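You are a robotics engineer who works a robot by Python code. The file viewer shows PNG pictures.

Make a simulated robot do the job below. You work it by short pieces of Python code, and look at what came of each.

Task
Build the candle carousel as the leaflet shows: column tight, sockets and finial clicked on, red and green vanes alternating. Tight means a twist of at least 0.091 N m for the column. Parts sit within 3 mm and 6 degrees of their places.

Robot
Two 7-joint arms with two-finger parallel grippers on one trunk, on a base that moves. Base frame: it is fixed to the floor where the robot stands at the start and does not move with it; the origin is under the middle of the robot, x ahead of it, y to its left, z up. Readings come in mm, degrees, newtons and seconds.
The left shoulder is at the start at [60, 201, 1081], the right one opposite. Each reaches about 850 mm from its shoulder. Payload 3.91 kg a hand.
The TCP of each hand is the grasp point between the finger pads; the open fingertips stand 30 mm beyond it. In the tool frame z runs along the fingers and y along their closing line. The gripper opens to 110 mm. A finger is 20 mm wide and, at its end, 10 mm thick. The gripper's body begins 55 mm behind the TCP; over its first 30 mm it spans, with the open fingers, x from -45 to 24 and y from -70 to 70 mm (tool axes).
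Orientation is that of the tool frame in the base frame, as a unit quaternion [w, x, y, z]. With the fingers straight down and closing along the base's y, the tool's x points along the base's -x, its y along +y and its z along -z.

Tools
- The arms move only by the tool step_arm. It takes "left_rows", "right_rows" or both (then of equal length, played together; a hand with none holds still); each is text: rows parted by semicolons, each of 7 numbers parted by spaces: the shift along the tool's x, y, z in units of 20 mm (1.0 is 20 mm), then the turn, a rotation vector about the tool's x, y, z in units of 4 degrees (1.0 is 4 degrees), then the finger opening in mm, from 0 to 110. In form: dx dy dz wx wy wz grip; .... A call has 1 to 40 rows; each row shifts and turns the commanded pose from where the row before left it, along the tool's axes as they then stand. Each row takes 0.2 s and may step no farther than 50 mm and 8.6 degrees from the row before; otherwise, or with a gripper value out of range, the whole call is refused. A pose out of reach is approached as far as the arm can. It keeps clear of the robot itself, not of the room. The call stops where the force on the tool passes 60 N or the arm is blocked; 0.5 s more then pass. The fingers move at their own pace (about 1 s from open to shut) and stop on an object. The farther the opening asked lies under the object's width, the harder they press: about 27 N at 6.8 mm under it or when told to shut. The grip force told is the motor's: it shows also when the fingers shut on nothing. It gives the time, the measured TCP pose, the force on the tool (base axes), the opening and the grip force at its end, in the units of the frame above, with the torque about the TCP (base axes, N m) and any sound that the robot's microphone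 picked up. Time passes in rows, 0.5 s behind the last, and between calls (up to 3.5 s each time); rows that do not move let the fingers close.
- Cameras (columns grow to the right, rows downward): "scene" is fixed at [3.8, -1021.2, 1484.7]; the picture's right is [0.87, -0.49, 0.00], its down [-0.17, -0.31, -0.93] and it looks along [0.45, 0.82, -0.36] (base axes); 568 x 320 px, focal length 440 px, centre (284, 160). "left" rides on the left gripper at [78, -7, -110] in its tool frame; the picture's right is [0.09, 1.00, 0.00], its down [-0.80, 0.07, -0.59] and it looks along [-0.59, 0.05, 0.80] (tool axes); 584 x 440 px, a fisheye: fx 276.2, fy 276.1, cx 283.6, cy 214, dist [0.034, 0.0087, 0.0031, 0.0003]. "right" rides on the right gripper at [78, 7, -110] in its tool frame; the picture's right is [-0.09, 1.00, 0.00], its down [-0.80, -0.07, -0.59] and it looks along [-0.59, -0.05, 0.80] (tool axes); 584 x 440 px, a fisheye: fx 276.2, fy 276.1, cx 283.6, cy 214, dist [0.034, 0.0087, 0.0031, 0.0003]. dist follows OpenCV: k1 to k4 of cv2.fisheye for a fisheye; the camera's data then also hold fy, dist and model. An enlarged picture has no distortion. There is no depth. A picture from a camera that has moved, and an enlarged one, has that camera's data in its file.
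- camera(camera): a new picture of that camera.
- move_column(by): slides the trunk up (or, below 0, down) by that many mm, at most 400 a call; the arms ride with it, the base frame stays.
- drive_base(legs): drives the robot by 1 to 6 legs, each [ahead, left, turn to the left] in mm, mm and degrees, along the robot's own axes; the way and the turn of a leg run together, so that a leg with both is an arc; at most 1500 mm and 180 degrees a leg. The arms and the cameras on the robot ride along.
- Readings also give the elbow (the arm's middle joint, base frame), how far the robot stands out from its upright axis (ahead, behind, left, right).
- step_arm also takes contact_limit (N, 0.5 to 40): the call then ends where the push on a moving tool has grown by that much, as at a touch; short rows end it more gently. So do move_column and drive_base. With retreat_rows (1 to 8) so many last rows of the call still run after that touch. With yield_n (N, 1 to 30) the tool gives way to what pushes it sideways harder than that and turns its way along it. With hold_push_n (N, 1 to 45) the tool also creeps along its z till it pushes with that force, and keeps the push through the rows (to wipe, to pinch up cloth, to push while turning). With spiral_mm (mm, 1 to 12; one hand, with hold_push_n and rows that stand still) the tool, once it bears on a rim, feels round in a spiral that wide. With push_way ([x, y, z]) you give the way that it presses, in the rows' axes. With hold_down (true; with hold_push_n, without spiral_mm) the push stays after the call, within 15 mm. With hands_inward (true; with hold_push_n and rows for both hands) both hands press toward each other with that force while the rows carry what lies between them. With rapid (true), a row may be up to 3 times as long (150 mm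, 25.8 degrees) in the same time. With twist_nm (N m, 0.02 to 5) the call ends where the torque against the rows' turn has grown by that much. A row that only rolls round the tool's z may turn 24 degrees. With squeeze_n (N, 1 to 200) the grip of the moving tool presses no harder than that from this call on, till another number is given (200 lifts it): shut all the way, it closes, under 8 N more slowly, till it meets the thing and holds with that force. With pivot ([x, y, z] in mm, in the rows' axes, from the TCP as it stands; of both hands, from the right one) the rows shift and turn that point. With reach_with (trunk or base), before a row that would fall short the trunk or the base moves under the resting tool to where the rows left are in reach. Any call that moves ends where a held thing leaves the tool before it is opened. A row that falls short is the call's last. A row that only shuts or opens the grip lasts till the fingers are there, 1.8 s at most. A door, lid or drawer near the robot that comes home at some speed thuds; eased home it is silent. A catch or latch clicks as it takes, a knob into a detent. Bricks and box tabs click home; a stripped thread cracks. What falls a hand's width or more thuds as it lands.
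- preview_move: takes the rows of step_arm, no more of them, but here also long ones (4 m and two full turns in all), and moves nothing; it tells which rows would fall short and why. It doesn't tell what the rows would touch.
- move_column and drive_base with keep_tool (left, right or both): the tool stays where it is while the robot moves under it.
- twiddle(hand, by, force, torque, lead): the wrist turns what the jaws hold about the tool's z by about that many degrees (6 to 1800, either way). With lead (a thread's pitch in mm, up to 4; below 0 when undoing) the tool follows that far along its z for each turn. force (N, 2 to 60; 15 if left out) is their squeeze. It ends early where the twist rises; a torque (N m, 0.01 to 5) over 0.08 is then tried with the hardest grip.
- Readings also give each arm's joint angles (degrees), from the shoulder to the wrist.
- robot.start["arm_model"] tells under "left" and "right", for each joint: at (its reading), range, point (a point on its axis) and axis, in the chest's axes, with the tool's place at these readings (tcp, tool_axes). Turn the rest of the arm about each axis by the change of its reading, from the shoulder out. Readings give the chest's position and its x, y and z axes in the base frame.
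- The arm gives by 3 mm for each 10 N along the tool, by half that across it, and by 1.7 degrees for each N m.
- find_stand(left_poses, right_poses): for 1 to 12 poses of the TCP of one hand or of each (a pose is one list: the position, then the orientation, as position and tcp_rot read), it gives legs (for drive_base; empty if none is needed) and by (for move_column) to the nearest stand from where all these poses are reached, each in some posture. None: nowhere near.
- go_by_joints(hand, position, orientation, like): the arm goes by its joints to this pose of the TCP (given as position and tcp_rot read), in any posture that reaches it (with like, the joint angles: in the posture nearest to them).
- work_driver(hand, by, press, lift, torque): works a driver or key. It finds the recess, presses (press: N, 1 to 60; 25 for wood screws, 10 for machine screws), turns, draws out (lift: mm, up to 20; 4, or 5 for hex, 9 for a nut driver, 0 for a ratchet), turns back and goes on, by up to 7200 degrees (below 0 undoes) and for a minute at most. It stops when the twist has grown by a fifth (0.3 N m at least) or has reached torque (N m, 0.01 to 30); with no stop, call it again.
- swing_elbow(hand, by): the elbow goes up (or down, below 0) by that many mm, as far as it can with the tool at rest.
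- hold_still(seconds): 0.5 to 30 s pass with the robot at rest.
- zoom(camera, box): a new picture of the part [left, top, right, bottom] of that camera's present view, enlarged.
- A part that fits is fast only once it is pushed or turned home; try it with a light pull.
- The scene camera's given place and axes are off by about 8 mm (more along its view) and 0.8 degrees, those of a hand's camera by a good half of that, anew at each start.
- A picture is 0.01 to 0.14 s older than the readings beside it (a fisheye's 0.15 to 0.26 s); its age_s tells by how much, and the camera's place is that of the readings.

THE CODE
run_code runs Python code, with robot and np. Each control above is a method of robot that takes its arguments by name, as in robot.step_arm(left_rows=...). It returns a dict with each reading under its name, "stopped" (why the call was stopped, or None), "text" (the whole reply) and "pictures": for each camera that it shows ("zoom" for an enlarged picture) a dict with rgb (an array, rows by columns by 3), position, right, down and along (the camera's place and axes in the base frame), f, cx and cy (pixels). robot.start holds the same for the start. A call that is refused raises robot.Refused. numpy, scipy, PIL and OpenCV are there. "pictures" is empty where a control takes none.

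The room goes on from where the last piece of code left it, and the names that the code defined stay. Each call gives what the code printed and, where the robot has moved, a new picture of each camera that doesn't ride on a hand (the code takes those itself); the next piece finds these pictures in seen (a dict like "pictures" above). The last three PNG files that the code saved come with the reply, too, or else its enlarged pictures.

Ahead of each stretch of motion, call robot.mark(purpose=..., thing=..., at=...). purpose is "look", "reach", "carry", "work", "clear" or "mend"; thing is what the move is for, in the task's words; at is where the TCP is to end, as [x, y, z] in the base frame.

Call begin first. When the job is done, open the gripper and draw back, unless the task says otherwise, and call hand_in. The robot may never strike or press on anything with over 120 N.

Request:
begin()

```text
The code runs in /workdir/runs/start0.
time: 0.0
left_position: [303.2, 325.4, 1183.2]
left_tcp_rot: [-0.001, 0.0, 1.0, 0.0]
left_contact_force: [0.8, -0.3, -0.4]
left_wrist_torque: [0.02, -0.01, 0.0]
left_grip_width: 109.8
left_gripper_force: 0.2
left_joint angles: [4.3, -11.8, 1.3, 101.7, -19.8, 89.0, -2.9]
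left_elbow: [-7.0, 309.6, 1393.5]
right_position: [373.0, -57.6, 1200.3]
right_tcp_rot: [-0.001, 0.0, 1.0, 0.0]
right_contact_force: [-0.5, 0.1, -0.1]
right_wrist_torque: [-0.03, -0.02, 0.01]
right_grip_width: 110.0
right_gripper_force: 0.1
right_joint angles: [-36.7, 15.9, 2.2, 86.7, -16.1, 90.2, 40.6]
right_elbow: [134.6, -261.2, 1405.5]
trunk travel left (down, up): [-525.0, 65.0]
robot x, y, heading: [1.0, -0.4, -0.1]
stands out: [425.0, 287.0, 396.0, 335.0]
chest position: [1.3, 0.7, 1081.7]
chest axes: [[1.0, 0.0, -0.001], [0.0, 1.0, -0.0005], [0.001, 0.0005, 1.0]]
at 0 s; pictures: scene
```

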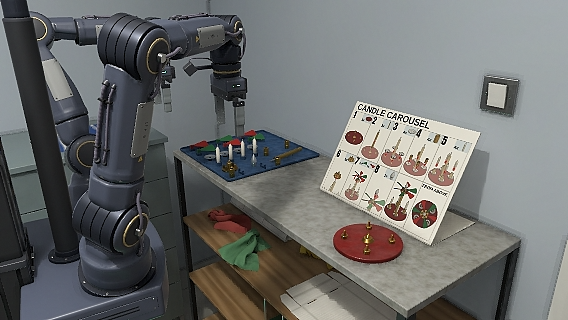

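```python
from PIL import Image
import json
print({k:(v if k!='pictures' else list(v.keys())) for k,v in robot.start.items() if k!='text'})
def save(p,name,scale=1):
    im=Image.fromarray(np.asarray(p['rgb']).astype('uint8'))
    if scale!=1: im=im.resize((int(im.width*scale),int(im.height*scale)),Image.LANCZOS)
    im.save(name); print(name,im.size)
z=robot.zoom(camera='scene',box=[315,95,485,250]); save(z['pictures']['zoom'],'leaf.png')
print({k:v for k,v in z['pictures']['zoom'].items() if k!='rgb'})
z=robot.zoom(camera='scene',box=[175,115,325,195]); save(z['pictures']['zoom'],'tray.png')
z=robot.zoom(camera='scene',box=[320,210,415,275]); save(z['pictures']['zoom'],'base.png')
```

```text
{'stopped': None, 'time': 0.0, 'left_position': [303.2, 325.4, 1183.2], 'left_tcp_rot': [-0.001, 0.0, 1.0, 0.0], 'left_contact_force': [0.8, -0.3, -0.4], 'left_wrist_torque': [0.02, -0.01, 0.0], 'left_grip_width': 109.8, 'left_gripper_force': 0.2, 'left_joint angles': [4.3, -11.8, 1.3, 101.7, -19.8, 89.0, -2.9], 'left_elbow': [-7.0, 309.6, 1393.5], 'right_position': [373.0, -57.6, 1200.3], 'right_tcp_rot': [-0.001, 0.0, 1.0, 0.0], 'right_contact_force': [-0.5, 0.1, -0.1], 'right_wrist_torque': [-0.03, -0.02, 0.01], 'right_grip_width': 110.0, 'right_gripper_force': 0.1, 'right_joint angles': [-36.7, 15.9, 2.2, 86.7, -16.1, 90.2, 40.6], 'right_elbow': [134.6, -261.2, 1405.5], 'trunk travel left (down, up)': [-525.0, 65.0], 'robot x, y, heading': [1.0, -0.4, -0.1], 'stands out': [425.0, 287.0, 396.0, 335.0], 'chest position': [1.3, 0.7, 1081.7], 'chest axes': [[1.0, 0.0, -0.001], [0.0, 1.0, -0.0005], [0.001, 0.0005, 1.0]], 'pictures': ['scene', 'right', 'left'], 'arm_model': {'left': {'at': [4.29, -11.79, 1.29, 101.73, -19.77, 89.02, -2.86], 'range': [[-129.0, 129.0], [-84.0, 118.0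], [-147.0, 147.0], [2.0, 152.0], [-164.0, 164.0], [-115.0, 115.0], [-172.0, 172.0]], 'point': [[59.1, 145.7, -150.8], [58.9, 200.8, 0.4], [38.2, 233.4, 94.2], [-10.2, 309.3, 313.0], [89.5, 314.3, 311.3], [301.4, 324.9, 307.9], [301.4, 324.9, 237.9]], 'axis': [[-0.0009, 0.3424, 0.9396], [-0.0745, 0.9369, -0.3415], [0.2046, -0.3208, -0.9248], [-0.0526, 0.9398, -0.3377], [-0.9986, -0.05, 0.0162], [-0.05, 0.9987, 0.0005], [-0.0009, -0.0006, 1.0]], 'slides': [False, False, False, False, False, False, False], 'tcp': [301.5, 325.0, 102.9], 'tool_axes': [[-1.0, -0.0001, -0.0009], [-0.0001, 1.0, 0.0006], [0.0009, 0.0006, -1.0]]}, 'right': {'at': [-36.66, 15.95, 2.17, 86.73, -16.08, 90.23, 40.56], 'range': [[-129.0, 129.0], [-84.0, 118.0], [-147.0, 147.0], [2.0, 152.0], [-164.0, 164.0], [-115.0, 115.0], [-172.0, 172.0]], 'point': [[59.1, -146.7, -151.0], [58.9, -202.0, 0.2], [81.2, -219.8, 97.5], [133.1, -261.5, 324.5], [209.0, -196.6, 325.0], [370.1, -58.6, 326.1], [370.2, -58.5, 256.1]], 'axis': [[0.0009, 0.3434, -0.9392], [-0.5973, 0.7534, 0.2749], [0.2195, -0.1761, 0.9596], [-0.626, 0.729, 0.277], [0.7596, 0.6504, 0.0051], [-0.6504, 0.7596, 0.0], [0.0009, 0.0007, -1.0]], 'slides': [False, False, False, False, False, False, False], 'tcp': [370.3, -58.4, 121.1], 'tool_axes': [[-1.0, -0.0002, -0.0009], [-0.0002, 1.0, 0.0007], [0.0009, 0.0007, -1.0]]}}}
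leaf.png (568, 320)
{'position': array([    3.8, -1021.2,  1484.7]), 'right': array([ 0.8744, -0.4853,  0.    ]), 'down': array([-0.1746, -0.3146, -0.933 ]), 'along': array([ 0.4528,  0.8158, -0.3599]), 'f': 907.6, 'cx': 44.5, 'cy': 134.2, 'age_s': 0.02}
tray.png (568, 320)
base.png (568, 320)
at 0 s; pictures: leaf.png, tray.png, base.png
```

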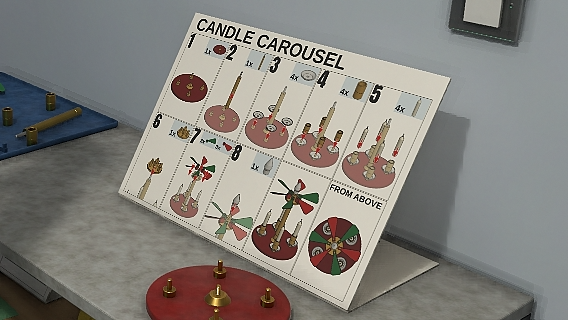

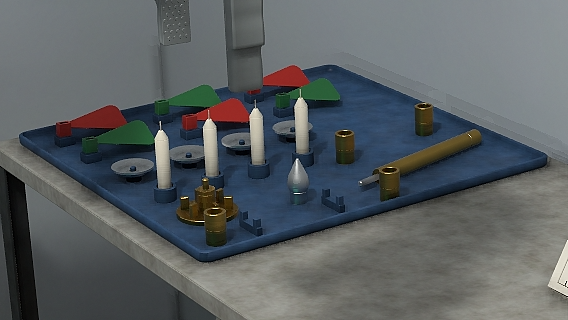

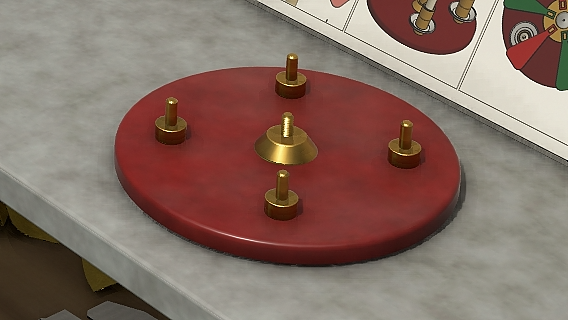

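```python
def zm(cam,box,name=None,scale=1):
    z=robot.zoom(camera=cam,box=list(box))['pictures']['zoom']
    if name: save(z,name,scale)
    return z
def cam(c,name=None,scale=1):
    z=robot.camera(camera=c)['pictures'][c]
    if name: save(z,name,scale)
    return z
zm('scene',[335,105,425,165],'l1.png',2)
zm('scene',[395,115,485,190],'l2.png',2)
zm('scene',[318,148,412,222],'l3.png',2)
```

```text
l1.png (1136, 640)
l2.png (1136, 640)
l3.png (1136, 640)
at 0 s; pictures: l1.png, l2.png, l3.png
```

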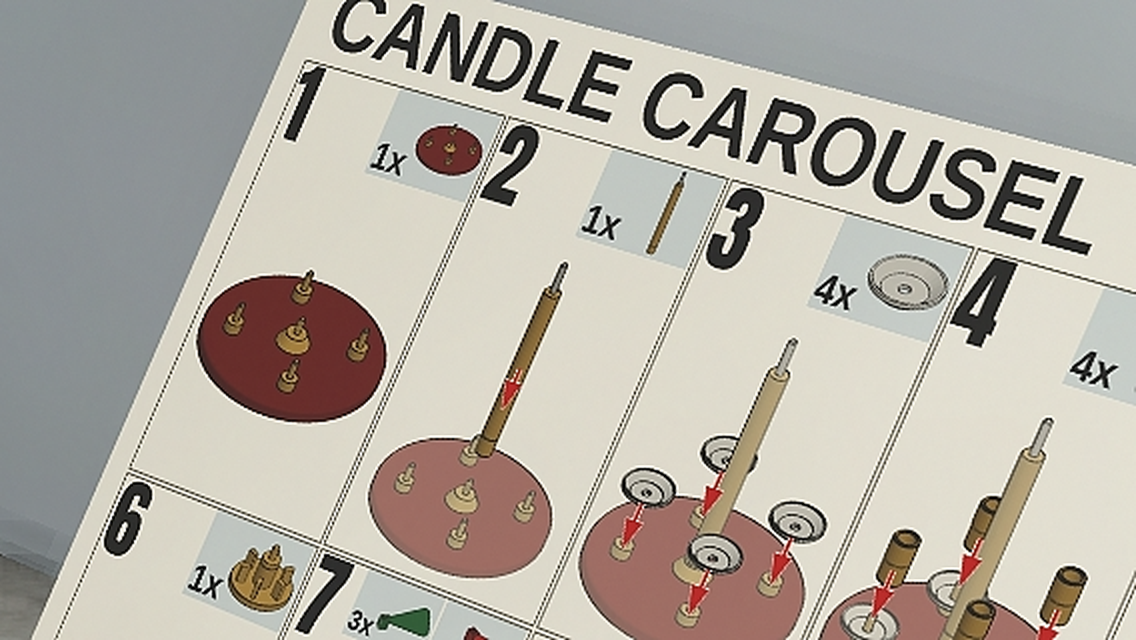

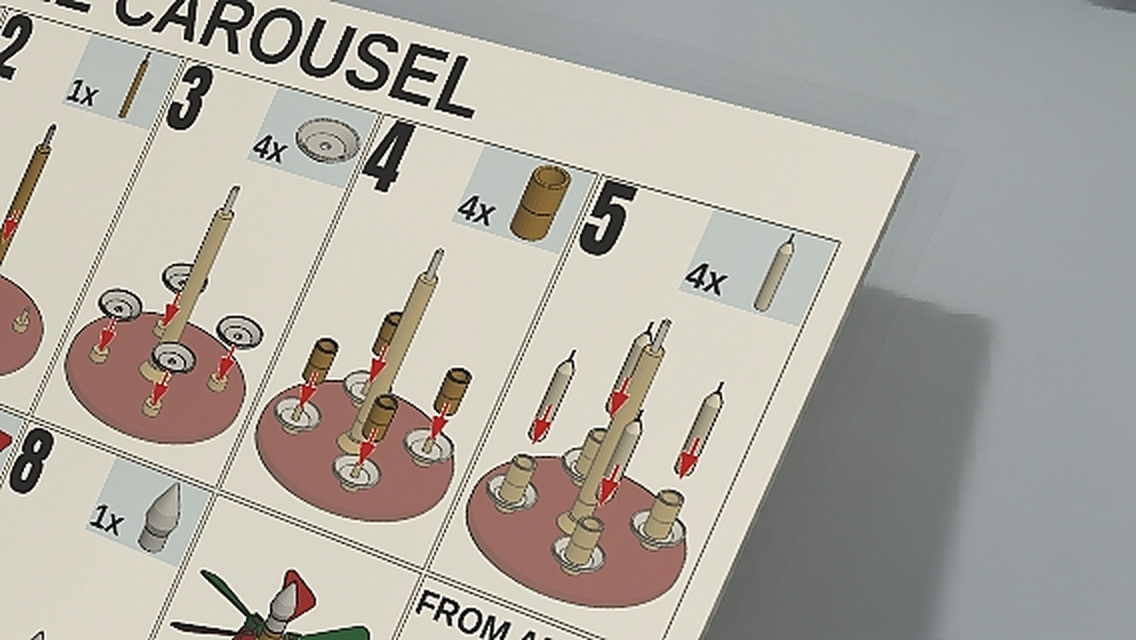

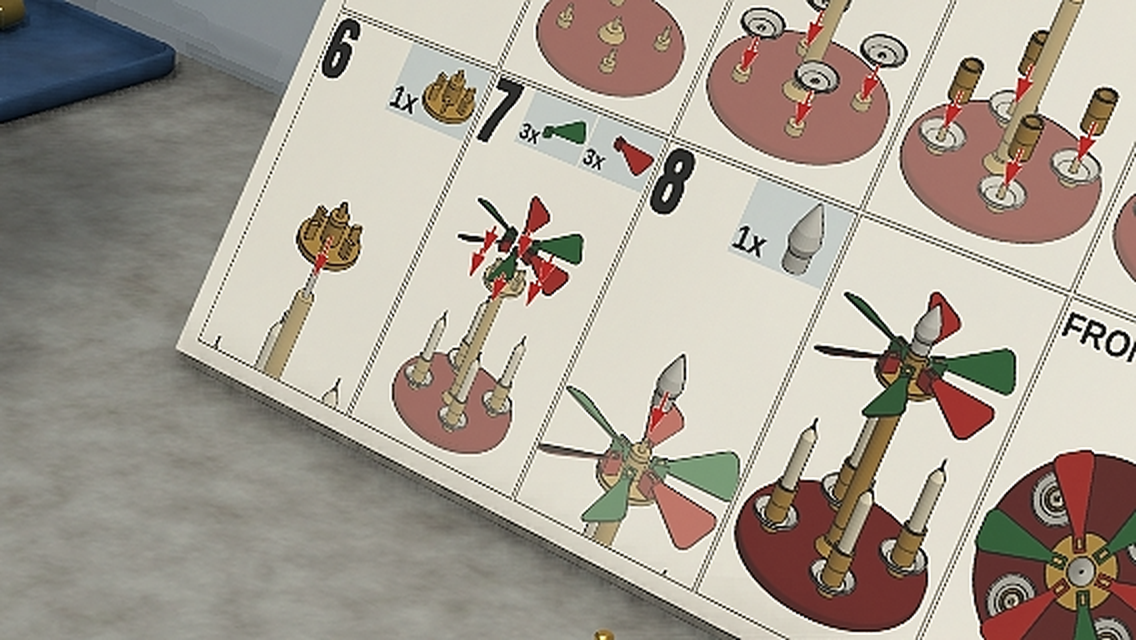

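```python
zm('scene',[375,172,465,245],'l4.png',2)
L0=cam('left','left.png',1.5);R0=cam('right','right.png',1.5)
print({k:v for k,v in L0.items() if k!='rgb'});print({k:v for k,v in R0.items() if k!='rgb'})
```

```text
l4.png (1136, 640)
left.png (876, 660)
right.png (876, 660)
{'position': array([ 225.2,  320. , 1292.3]), 'right': array([-0.0899,  0.9959, -0.0017]), 'down': array([0.8021, 0.0735, 0.5926]), 'along': array([ 0.5903,  0.0521, -0.8054]), 'f': 276.2, 'cx': 283.6, 'cy': 214.0, 'fy': 276.1, 'dist': array([0.034 , 0.0087, 0.0031, 0.0003]), 'model': 'fisheye', 'age_s': 0.191}
{'position': array([ 295.7,  -48.3, 1311.9]), 'right': array([ 0.0889,  0.996 , -0.0011]), 'down': array([ 0.8018, -0.0709,  0.5934]), 'along': array([ 0.591 , -0.0537, -0.8048]), 'f': 276.2, 'cx': 283.6, 'cy': 214.0, 'fy': 276.1, 'dist': array([0.034 , 0.0087, 0.0031, 0.0003]), 'model': 'fisheye', 'age_s': 0.19}
at 0 s; pictures: l4.png, left.png, right.png
```

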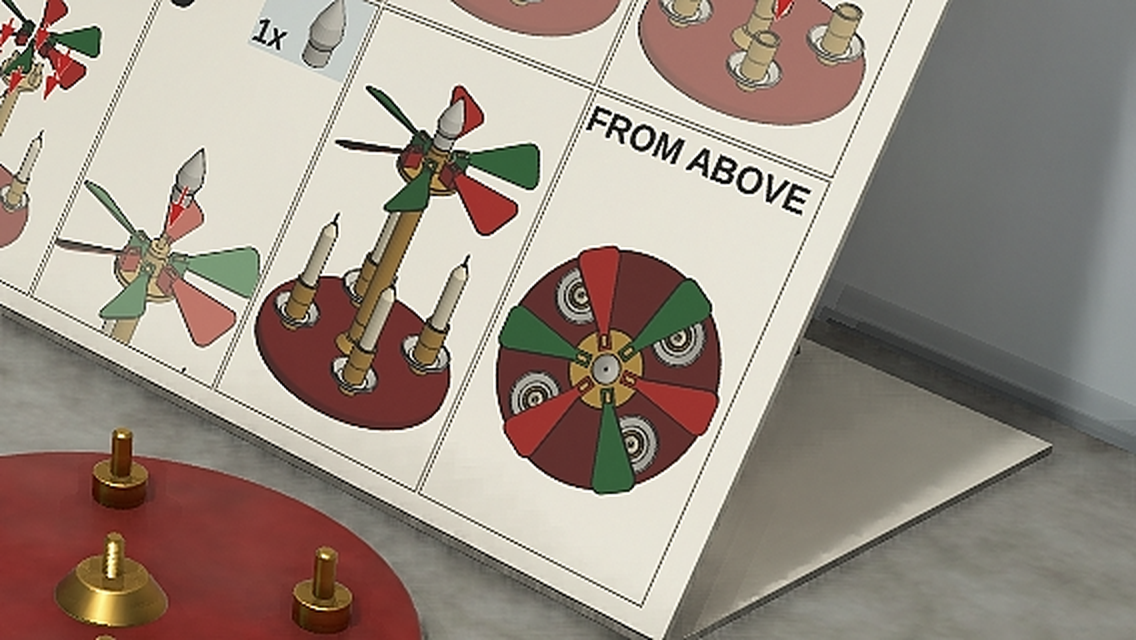

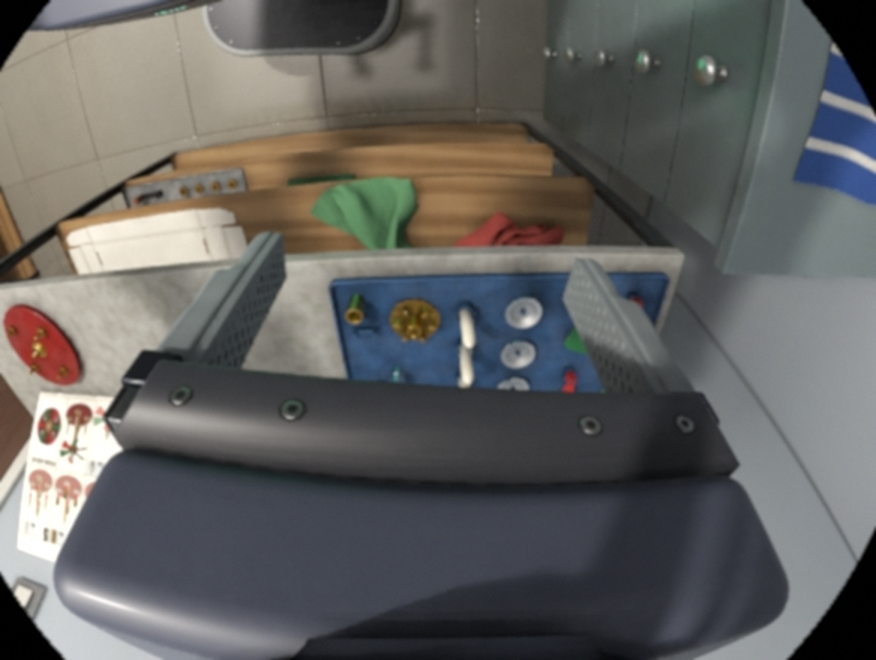

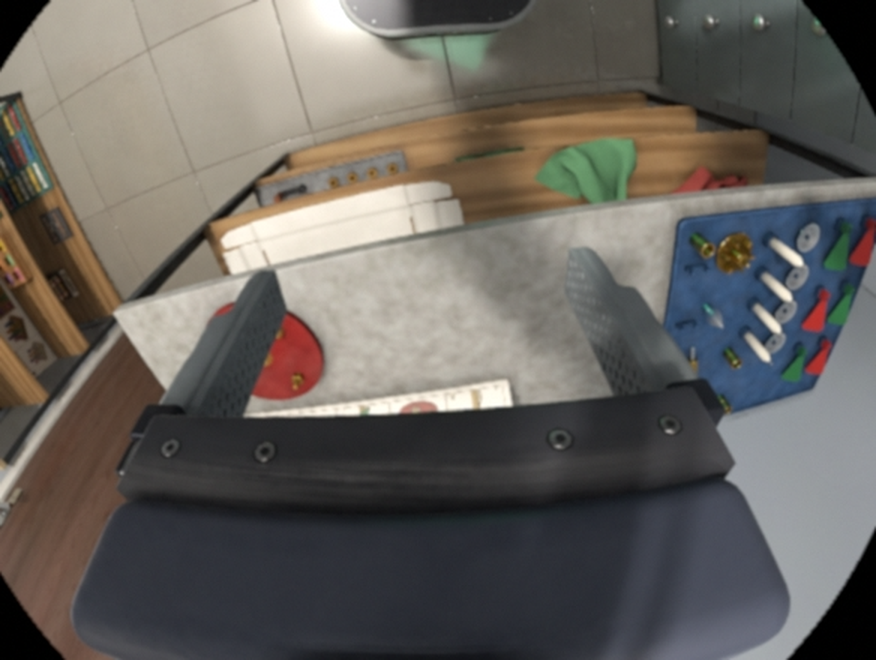

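```python
zl=zm('left',[210,170,460,270],'a.png',2)
zr=zm('right',[430,120,584,290],'b.png',2)
zr2=zm('right',[120,185,240,280],'c.png',2)
for z in (zl,zr,zr2): print({k:v for k,v in z.items() if k!='rgb'})
```

```text
a.png (1168, 1168)
b.png (1168, 1168)
c.png (1168, 1168)
{'position': array([ 225.2,  320. , 1292.3]), 'right': array([-0.0899,  0.9959, -0.0017]), 'down': array([0.8021, 0.0735, 0.5926]), 'along': array([ 0.5903,  0.0521, -0.8054]), 'f': 575.8, 'cx': 158.6, 'cy': 277.0, 'age_s': 0.191}
{'position': array([ 295.7,  -48.3, 1311.9]), 'right': array([ 0.0889,  0.996 , -0.0011]), 'down': array([ 0.8018, -0.0709,  0.5934]), 'along': array([ 0.591 , -0.0537, -0.8048]), 'f': 486.6, 'cx': -282.1, 'cy': 319.8, 'age_s': 0.19}
{'position': array([ 295.7,  -48.3, 1311.9]), 'right': array([ 0.0889,  0.996 , -0.0011]), 'down': array([ 0.8018, -0.0709,  0.5934]), 'along': array([ 0.591 , -0.0537, -0.8048]), 'f': 1132.1, 'cx': 764.3, 'cy': 204.3, 'age_s': 0.19}
at 0 s; pictures: a.png, b.png, c.png
```

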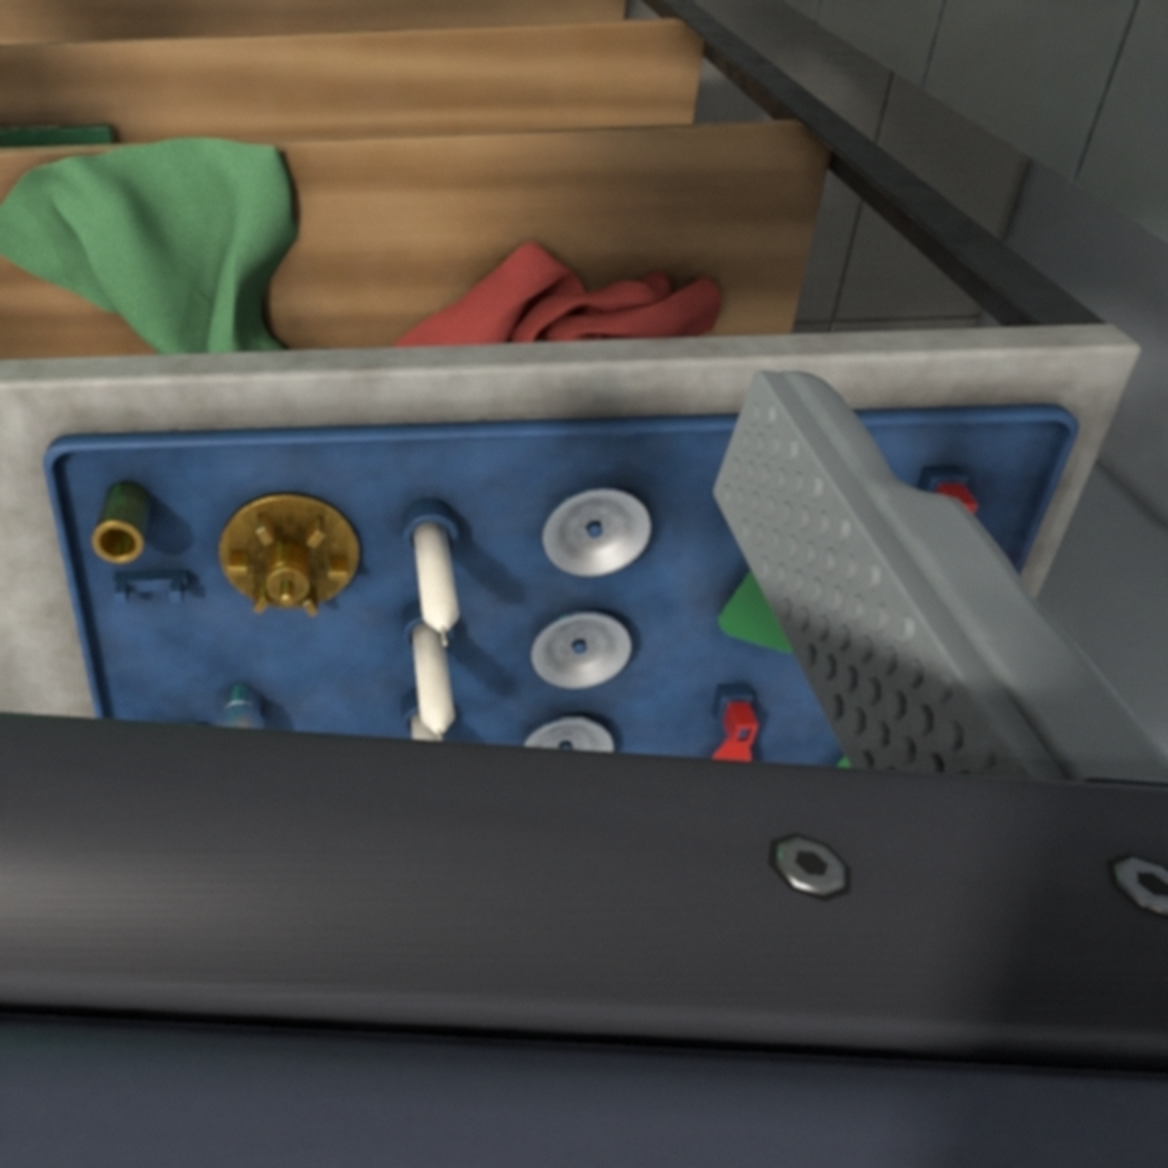

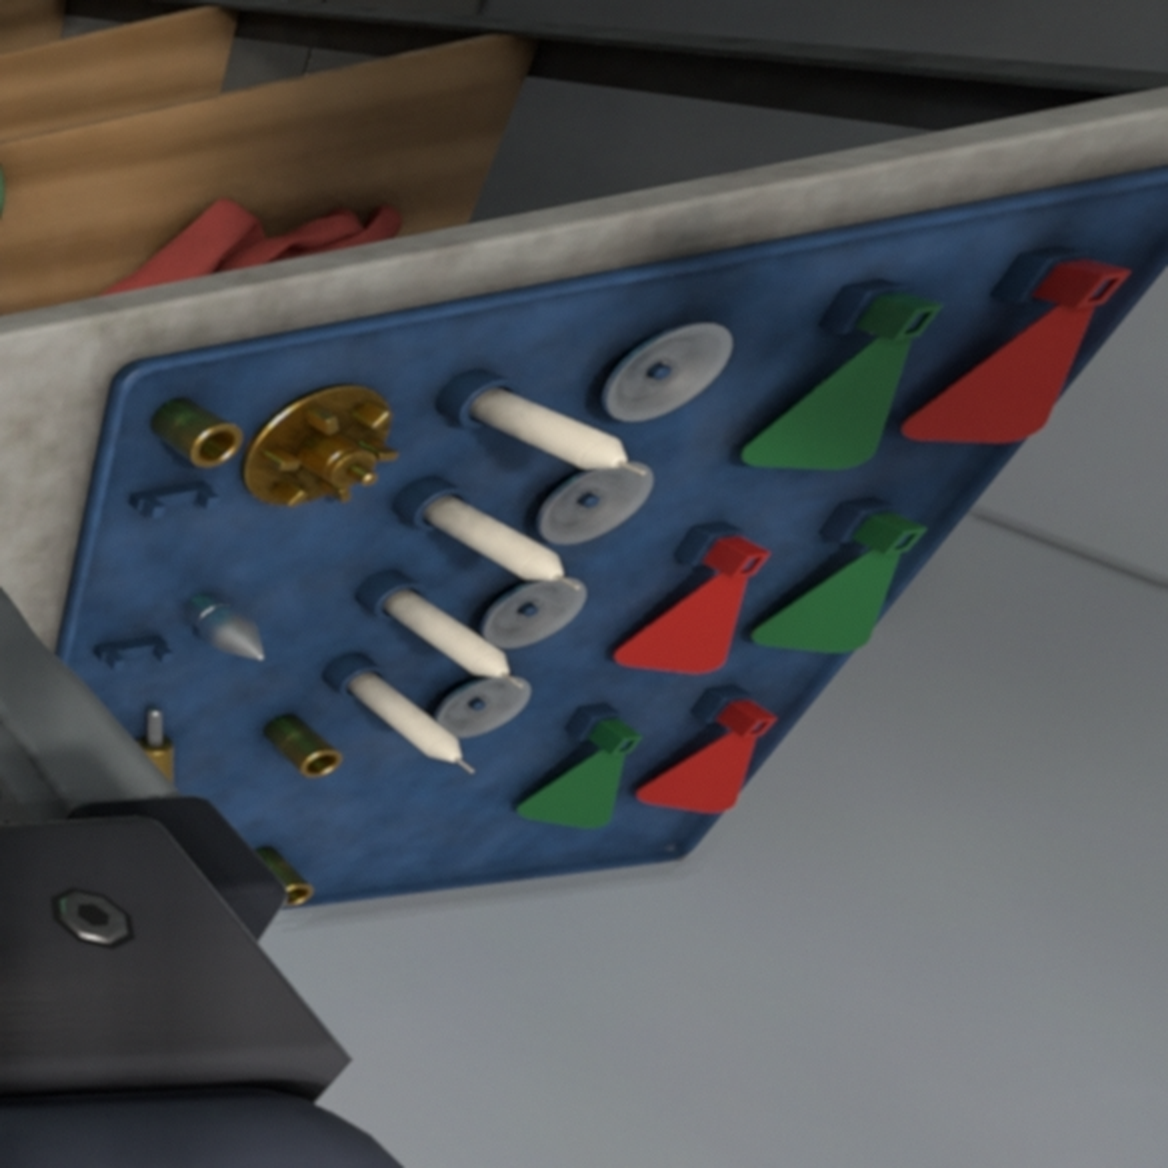

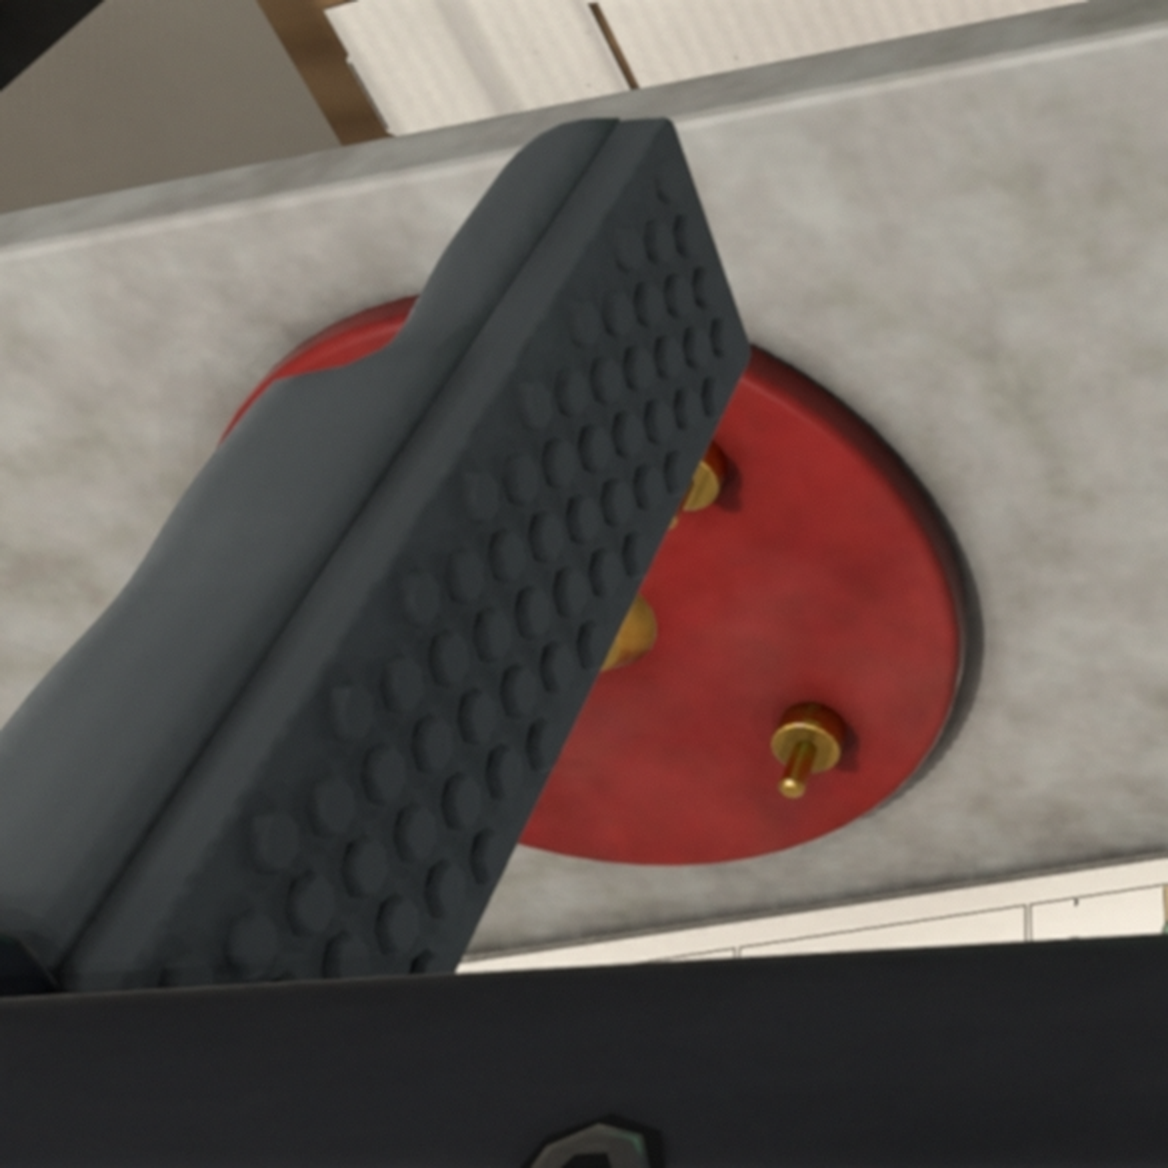

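```python
s1=zm('scene',[235,140,330,185],'a.png',2)
s2=zm('scene',[195,138,275,183],'b.png',2)
s3=zm('scene',[178,125,270,165],'c.png',2)
```

```text
a.png (1136, 640)
b.png (1136, 640)
c.png (1136, 640)
at 0 s; pictures: a.png, b.png, c.png
```

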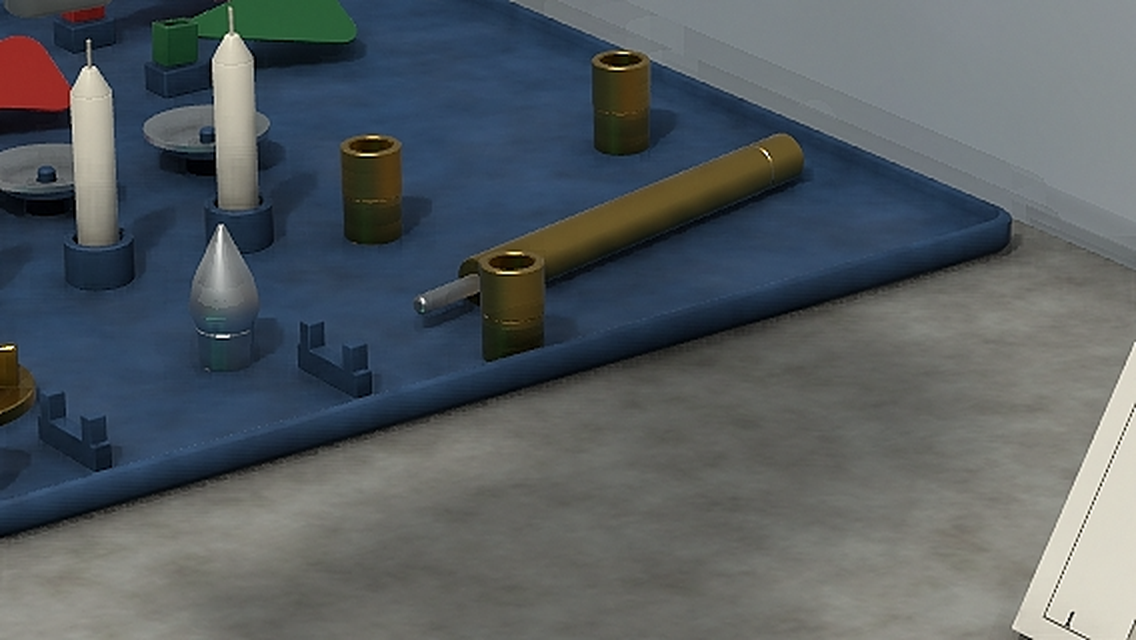

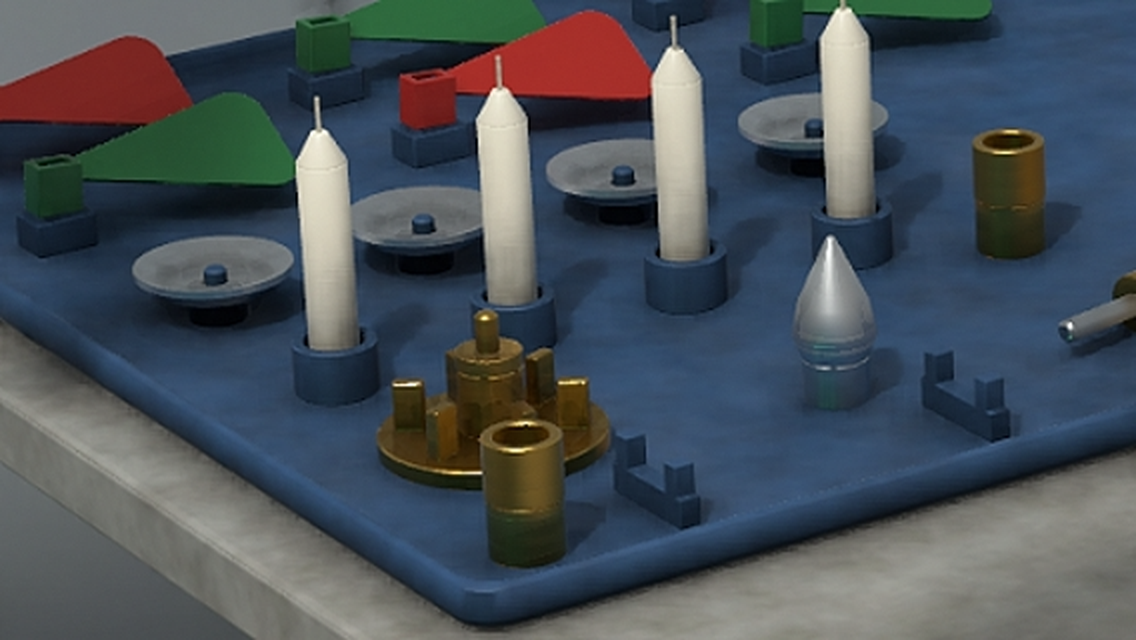

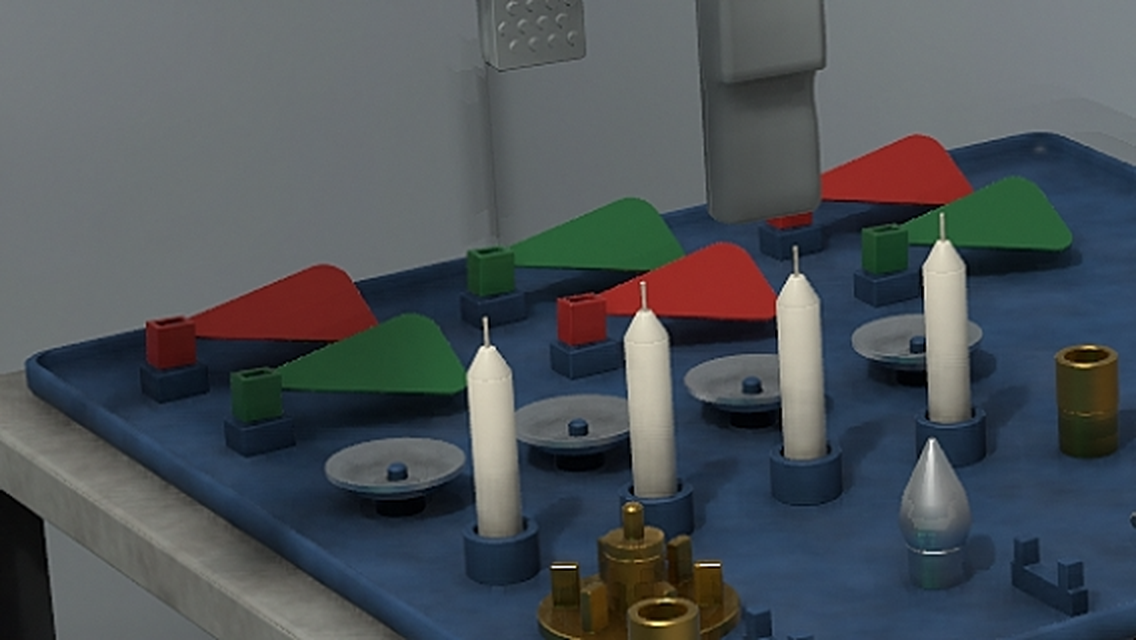

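```python
from scipy.spatial.transform import Rotation as Rot
from scipy.optimize import least_squares
import cv2
np.set_printoptions(precision=2,suppress=True,linewidth=160)
def ray(p,u,v,s=2):
    u=(u+0.5)/s-0.5; v=(v+0.5)/s-0.5
    x=(u-p['cx'])/p['f']; y=(v-p['cy'])/p.get('fy',p['f'])
    if p.get('model')=='fisheye':
        td=np.hypot(x,y); t=td; k=p['dist']
        for i in range(20): t=td/(1+k[0]*t**2+k[1]*t**4+k[2]*t**6+k[3]*t**8)
        d=np.array([np.sin(t)*x/td,np.sin(t)*y/td,np.cos(t)])
    else: d=np.array([x,y,1.])
    d=d[0]*np.array(p['right'])+d[1]*np.array(p['down'])+d[2]*np.array(p['along'])
    return np.array(p['position'],float),d/np.linalg.norm(d)
def tri(rs):
    A=np.zeros((3,3));b=np.zeros(3)
    for o,d in rs:
        M=np.eye(3)-np.outer(d,d);A+=M;b+=M@o
    X=np.linalg.solve(A,b)
    return X,[round(float(np.linalg.norm(np.cross(X-o,d))),1) for o,d in rs]
def onz(r,z):
    o,d=r; return o+d*(z-o[2])/d[2]
def proj(p,X,s=2):
    d=np.array(X,float)-p['position']; x=d@p['right'];y=d@p['down'];z=d@p['along']
    if p.get('model')=='fisheye':
        r=np.hypot(x,y);t=np.arctan2(r,z);k=p['dist'];td=t*(1+k[0]*t**2+k[1]*t**4+k[2]*t**6+k[3]*t**8)
        u=p['f']*td*x/r+p['cx'];v=p['fy']*td*y/r+p['cy']
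    else: u=p['f']*x/z+p['cx'];v=p['f']*y/z+p['cy']
    return np.array([(u+.5)*s-.5,(v+.5)*s-.5])
P={'finial':[(s1,221,224),(zr,262,658)],
'c1':[(s2,317,97),(zr,645,474),(zl,444,643)],
'c2':[(s2,498,56),(zr,579,590)],
'c3':[(s2,673,16),(zr,524,686)],
'c4':[(s1,231,7),(zr,473,772)],
'sD':[(s2,522,433),(zr,217,444),(zl,118,540)],
'sA':[(s1,371,143),(zr,321,763)],
'sB':[(s1,621,59),(zr,297,892)],
'hub':[(s2,486,312),(zr,368,478),(zl,286,597)],
'pin':[(s1,420,303),(zr,155,714)],
'd1':[(s2,215,269),(zr,661,372),(zl,595,530)],
'd2':[(s2,423,219),(zr,590,501),(zl,580,647)],
'd3':[(s2,623,171),(zr,530,610)],
'd4':[(s2,815,123),(zr,478,705)],
'g1':[(s3,255,372),(zr,920,320)],
'r1':[(s3,170,321),(zr,1104,288)],
'r2':[(s3,581,298),(zr,751,563),(zl,742,734)],
'g2':[(s3,491,250),(zr,908,540)],
'g3':[(s3,884,229),(zr,627,744)],
}
for k,v in P.items():
    print(k,*tri([ray(*a) for a in v]), tri([ray(*a) for a in v[1:]]) if len(v)>2 else '')
```

```text
finial [625.36 330.6  931.94] [3.1, 3.1] 
c1 [507.99 393.62 969.55] [7.9, 5.8, 7.9] (array([500.03, 391.26, 974.46]), [4.9, 4.9])
c2 [573.62 421.9  961.38] [3.2, 3.2] 
c3 [627.06 428.75 961.66] [2.7, 2.7] 
c4 [678.71 430.98 964.33] [1.7, 1.7] 
sD [506.74 265.54 922.7 ] [9.3, 4.7, 8.6] (array([499.38, 265.57, 926.05]), [4.6, 4.6])
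sA [714.8  406.24 919.14] [2.5, 2.5] 
sB [826.86 440.18 919.51] [2.0, 2.0] 
hub [526.77 334.32 926.36] [8.7, 4.4, 8.6] (array([519.68, 333.54, 929.25]), [4.8, 4.8])
pin [688.01 319.88 898.87] [1.9, 1.9] 
d1 [500.07 461.59 900.94] [9.6, 4.6, 9.2] (array([492.7 , 459.47, 904.43]), [5.1, 5.1])
d2 [563.94 470.45 900.39] [8.3, 4.3, 8.4] (array([556.64, 467.98, 903.6 ]), [4.9, 4.9])
d3 [636.17 491.51 896.35] [3.8, 3.8] 
d4 [699.03 497.68 898.01] [2.9, 2.9] 
g1 [487.76 547.08 909.77] [6.6, 6.6] 
r1 [480.27 609.62 909.65] [6.7, 6.7] 
r2 [600.04 554.58 910.68] [7.6, 4.5, 7.4] (array([591.89, 550.21, 914.78]), [4.2, 4.2])
g2 [604.91 642.45 902.12] [4.8, 4.8] 
g3 [728.12 585.79 906.26] [2.5, 2.5]
at 0 s; pictures: none, as the robot has not moved
```

```python
zlb=zm('left',[0,195,70,265],'a.png',2)
sb=zm('scene',[325,215,410,268],'b.png',2)
sc=cam('scene','c.png',2)
```

```text
a.png (1168, 1168)
b.png (1136, 640)
c.png (1136, 640)
at 0 s; pictures: a.png, b.png, c.png
```

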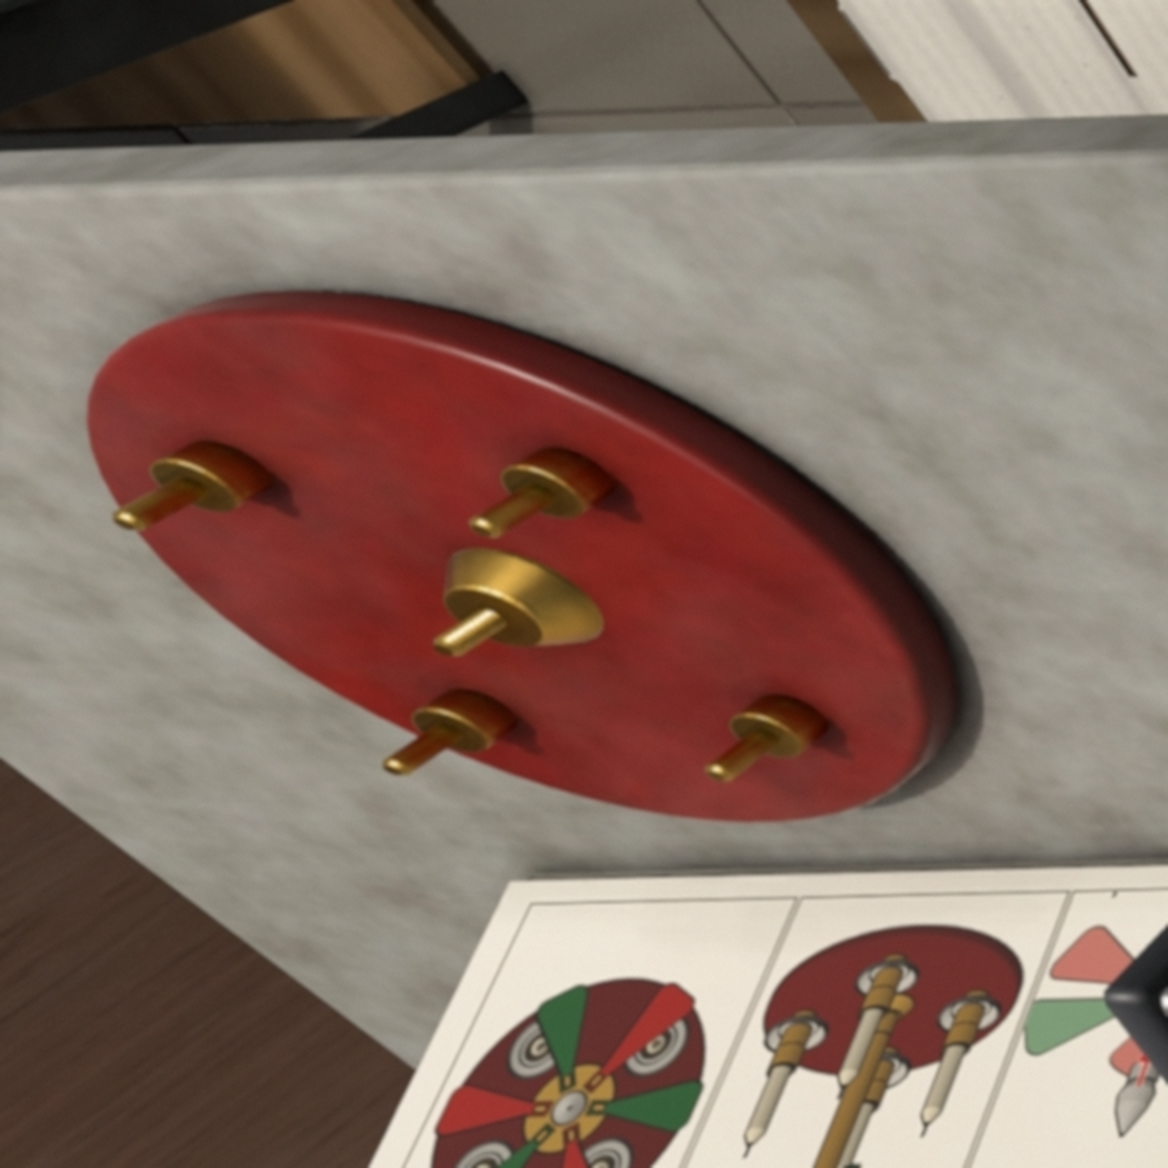

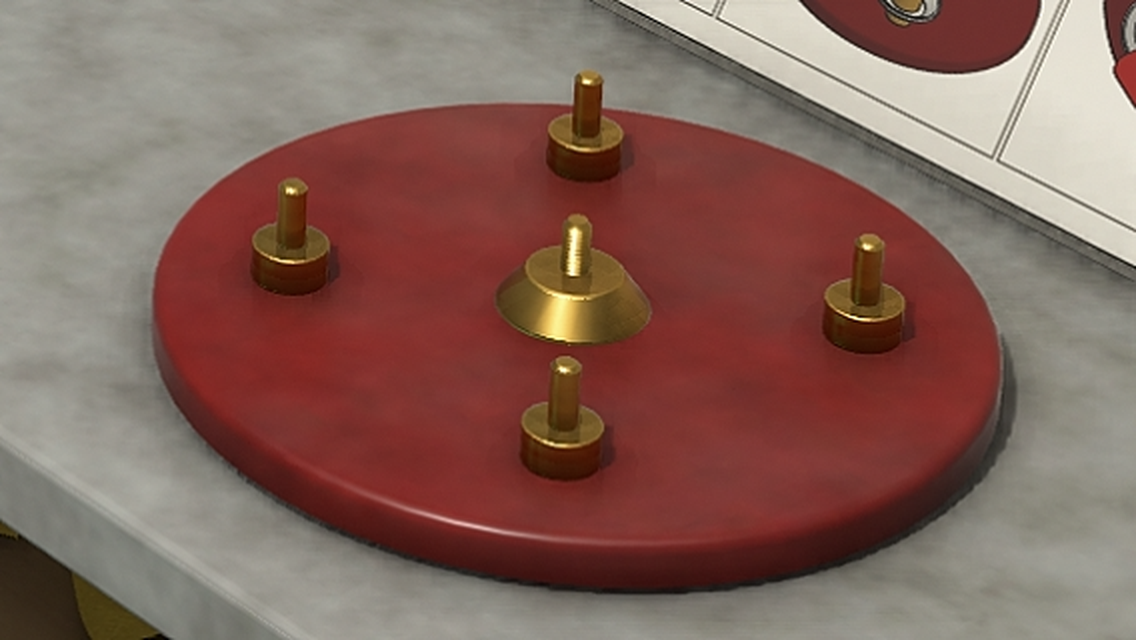

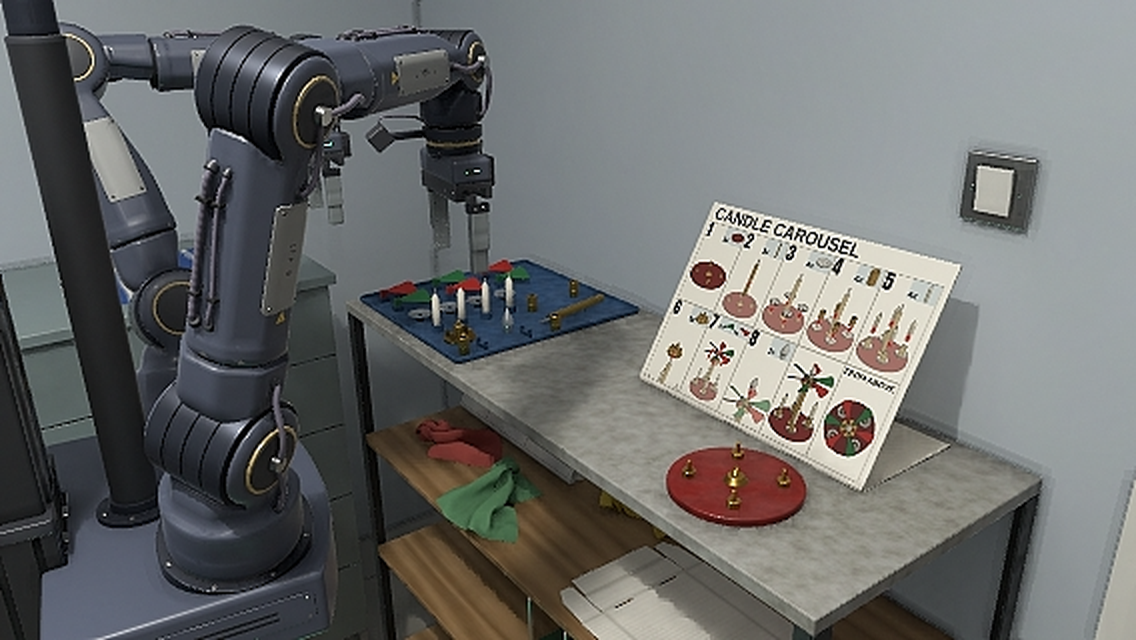

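```python
sg=zm('scene',[175,45,265,145],'a.png',2)
sg2=zm('scene',[195,95,275,140],'b.png',2)
sg3=zm('scene',[135,75,215,120],'c.png',2)
for c in ('left','right'): print(robot.start['pictures'][c]['position'])
```

```text
a.png (1136, 640)
b.png (1136, 640)
c.png (1136, 640)
[ 225.2  320.  1292.3]
[ 295.7  -48.3 1311.9]
at 0 s; pictures: a.png, b.png, c.png
```

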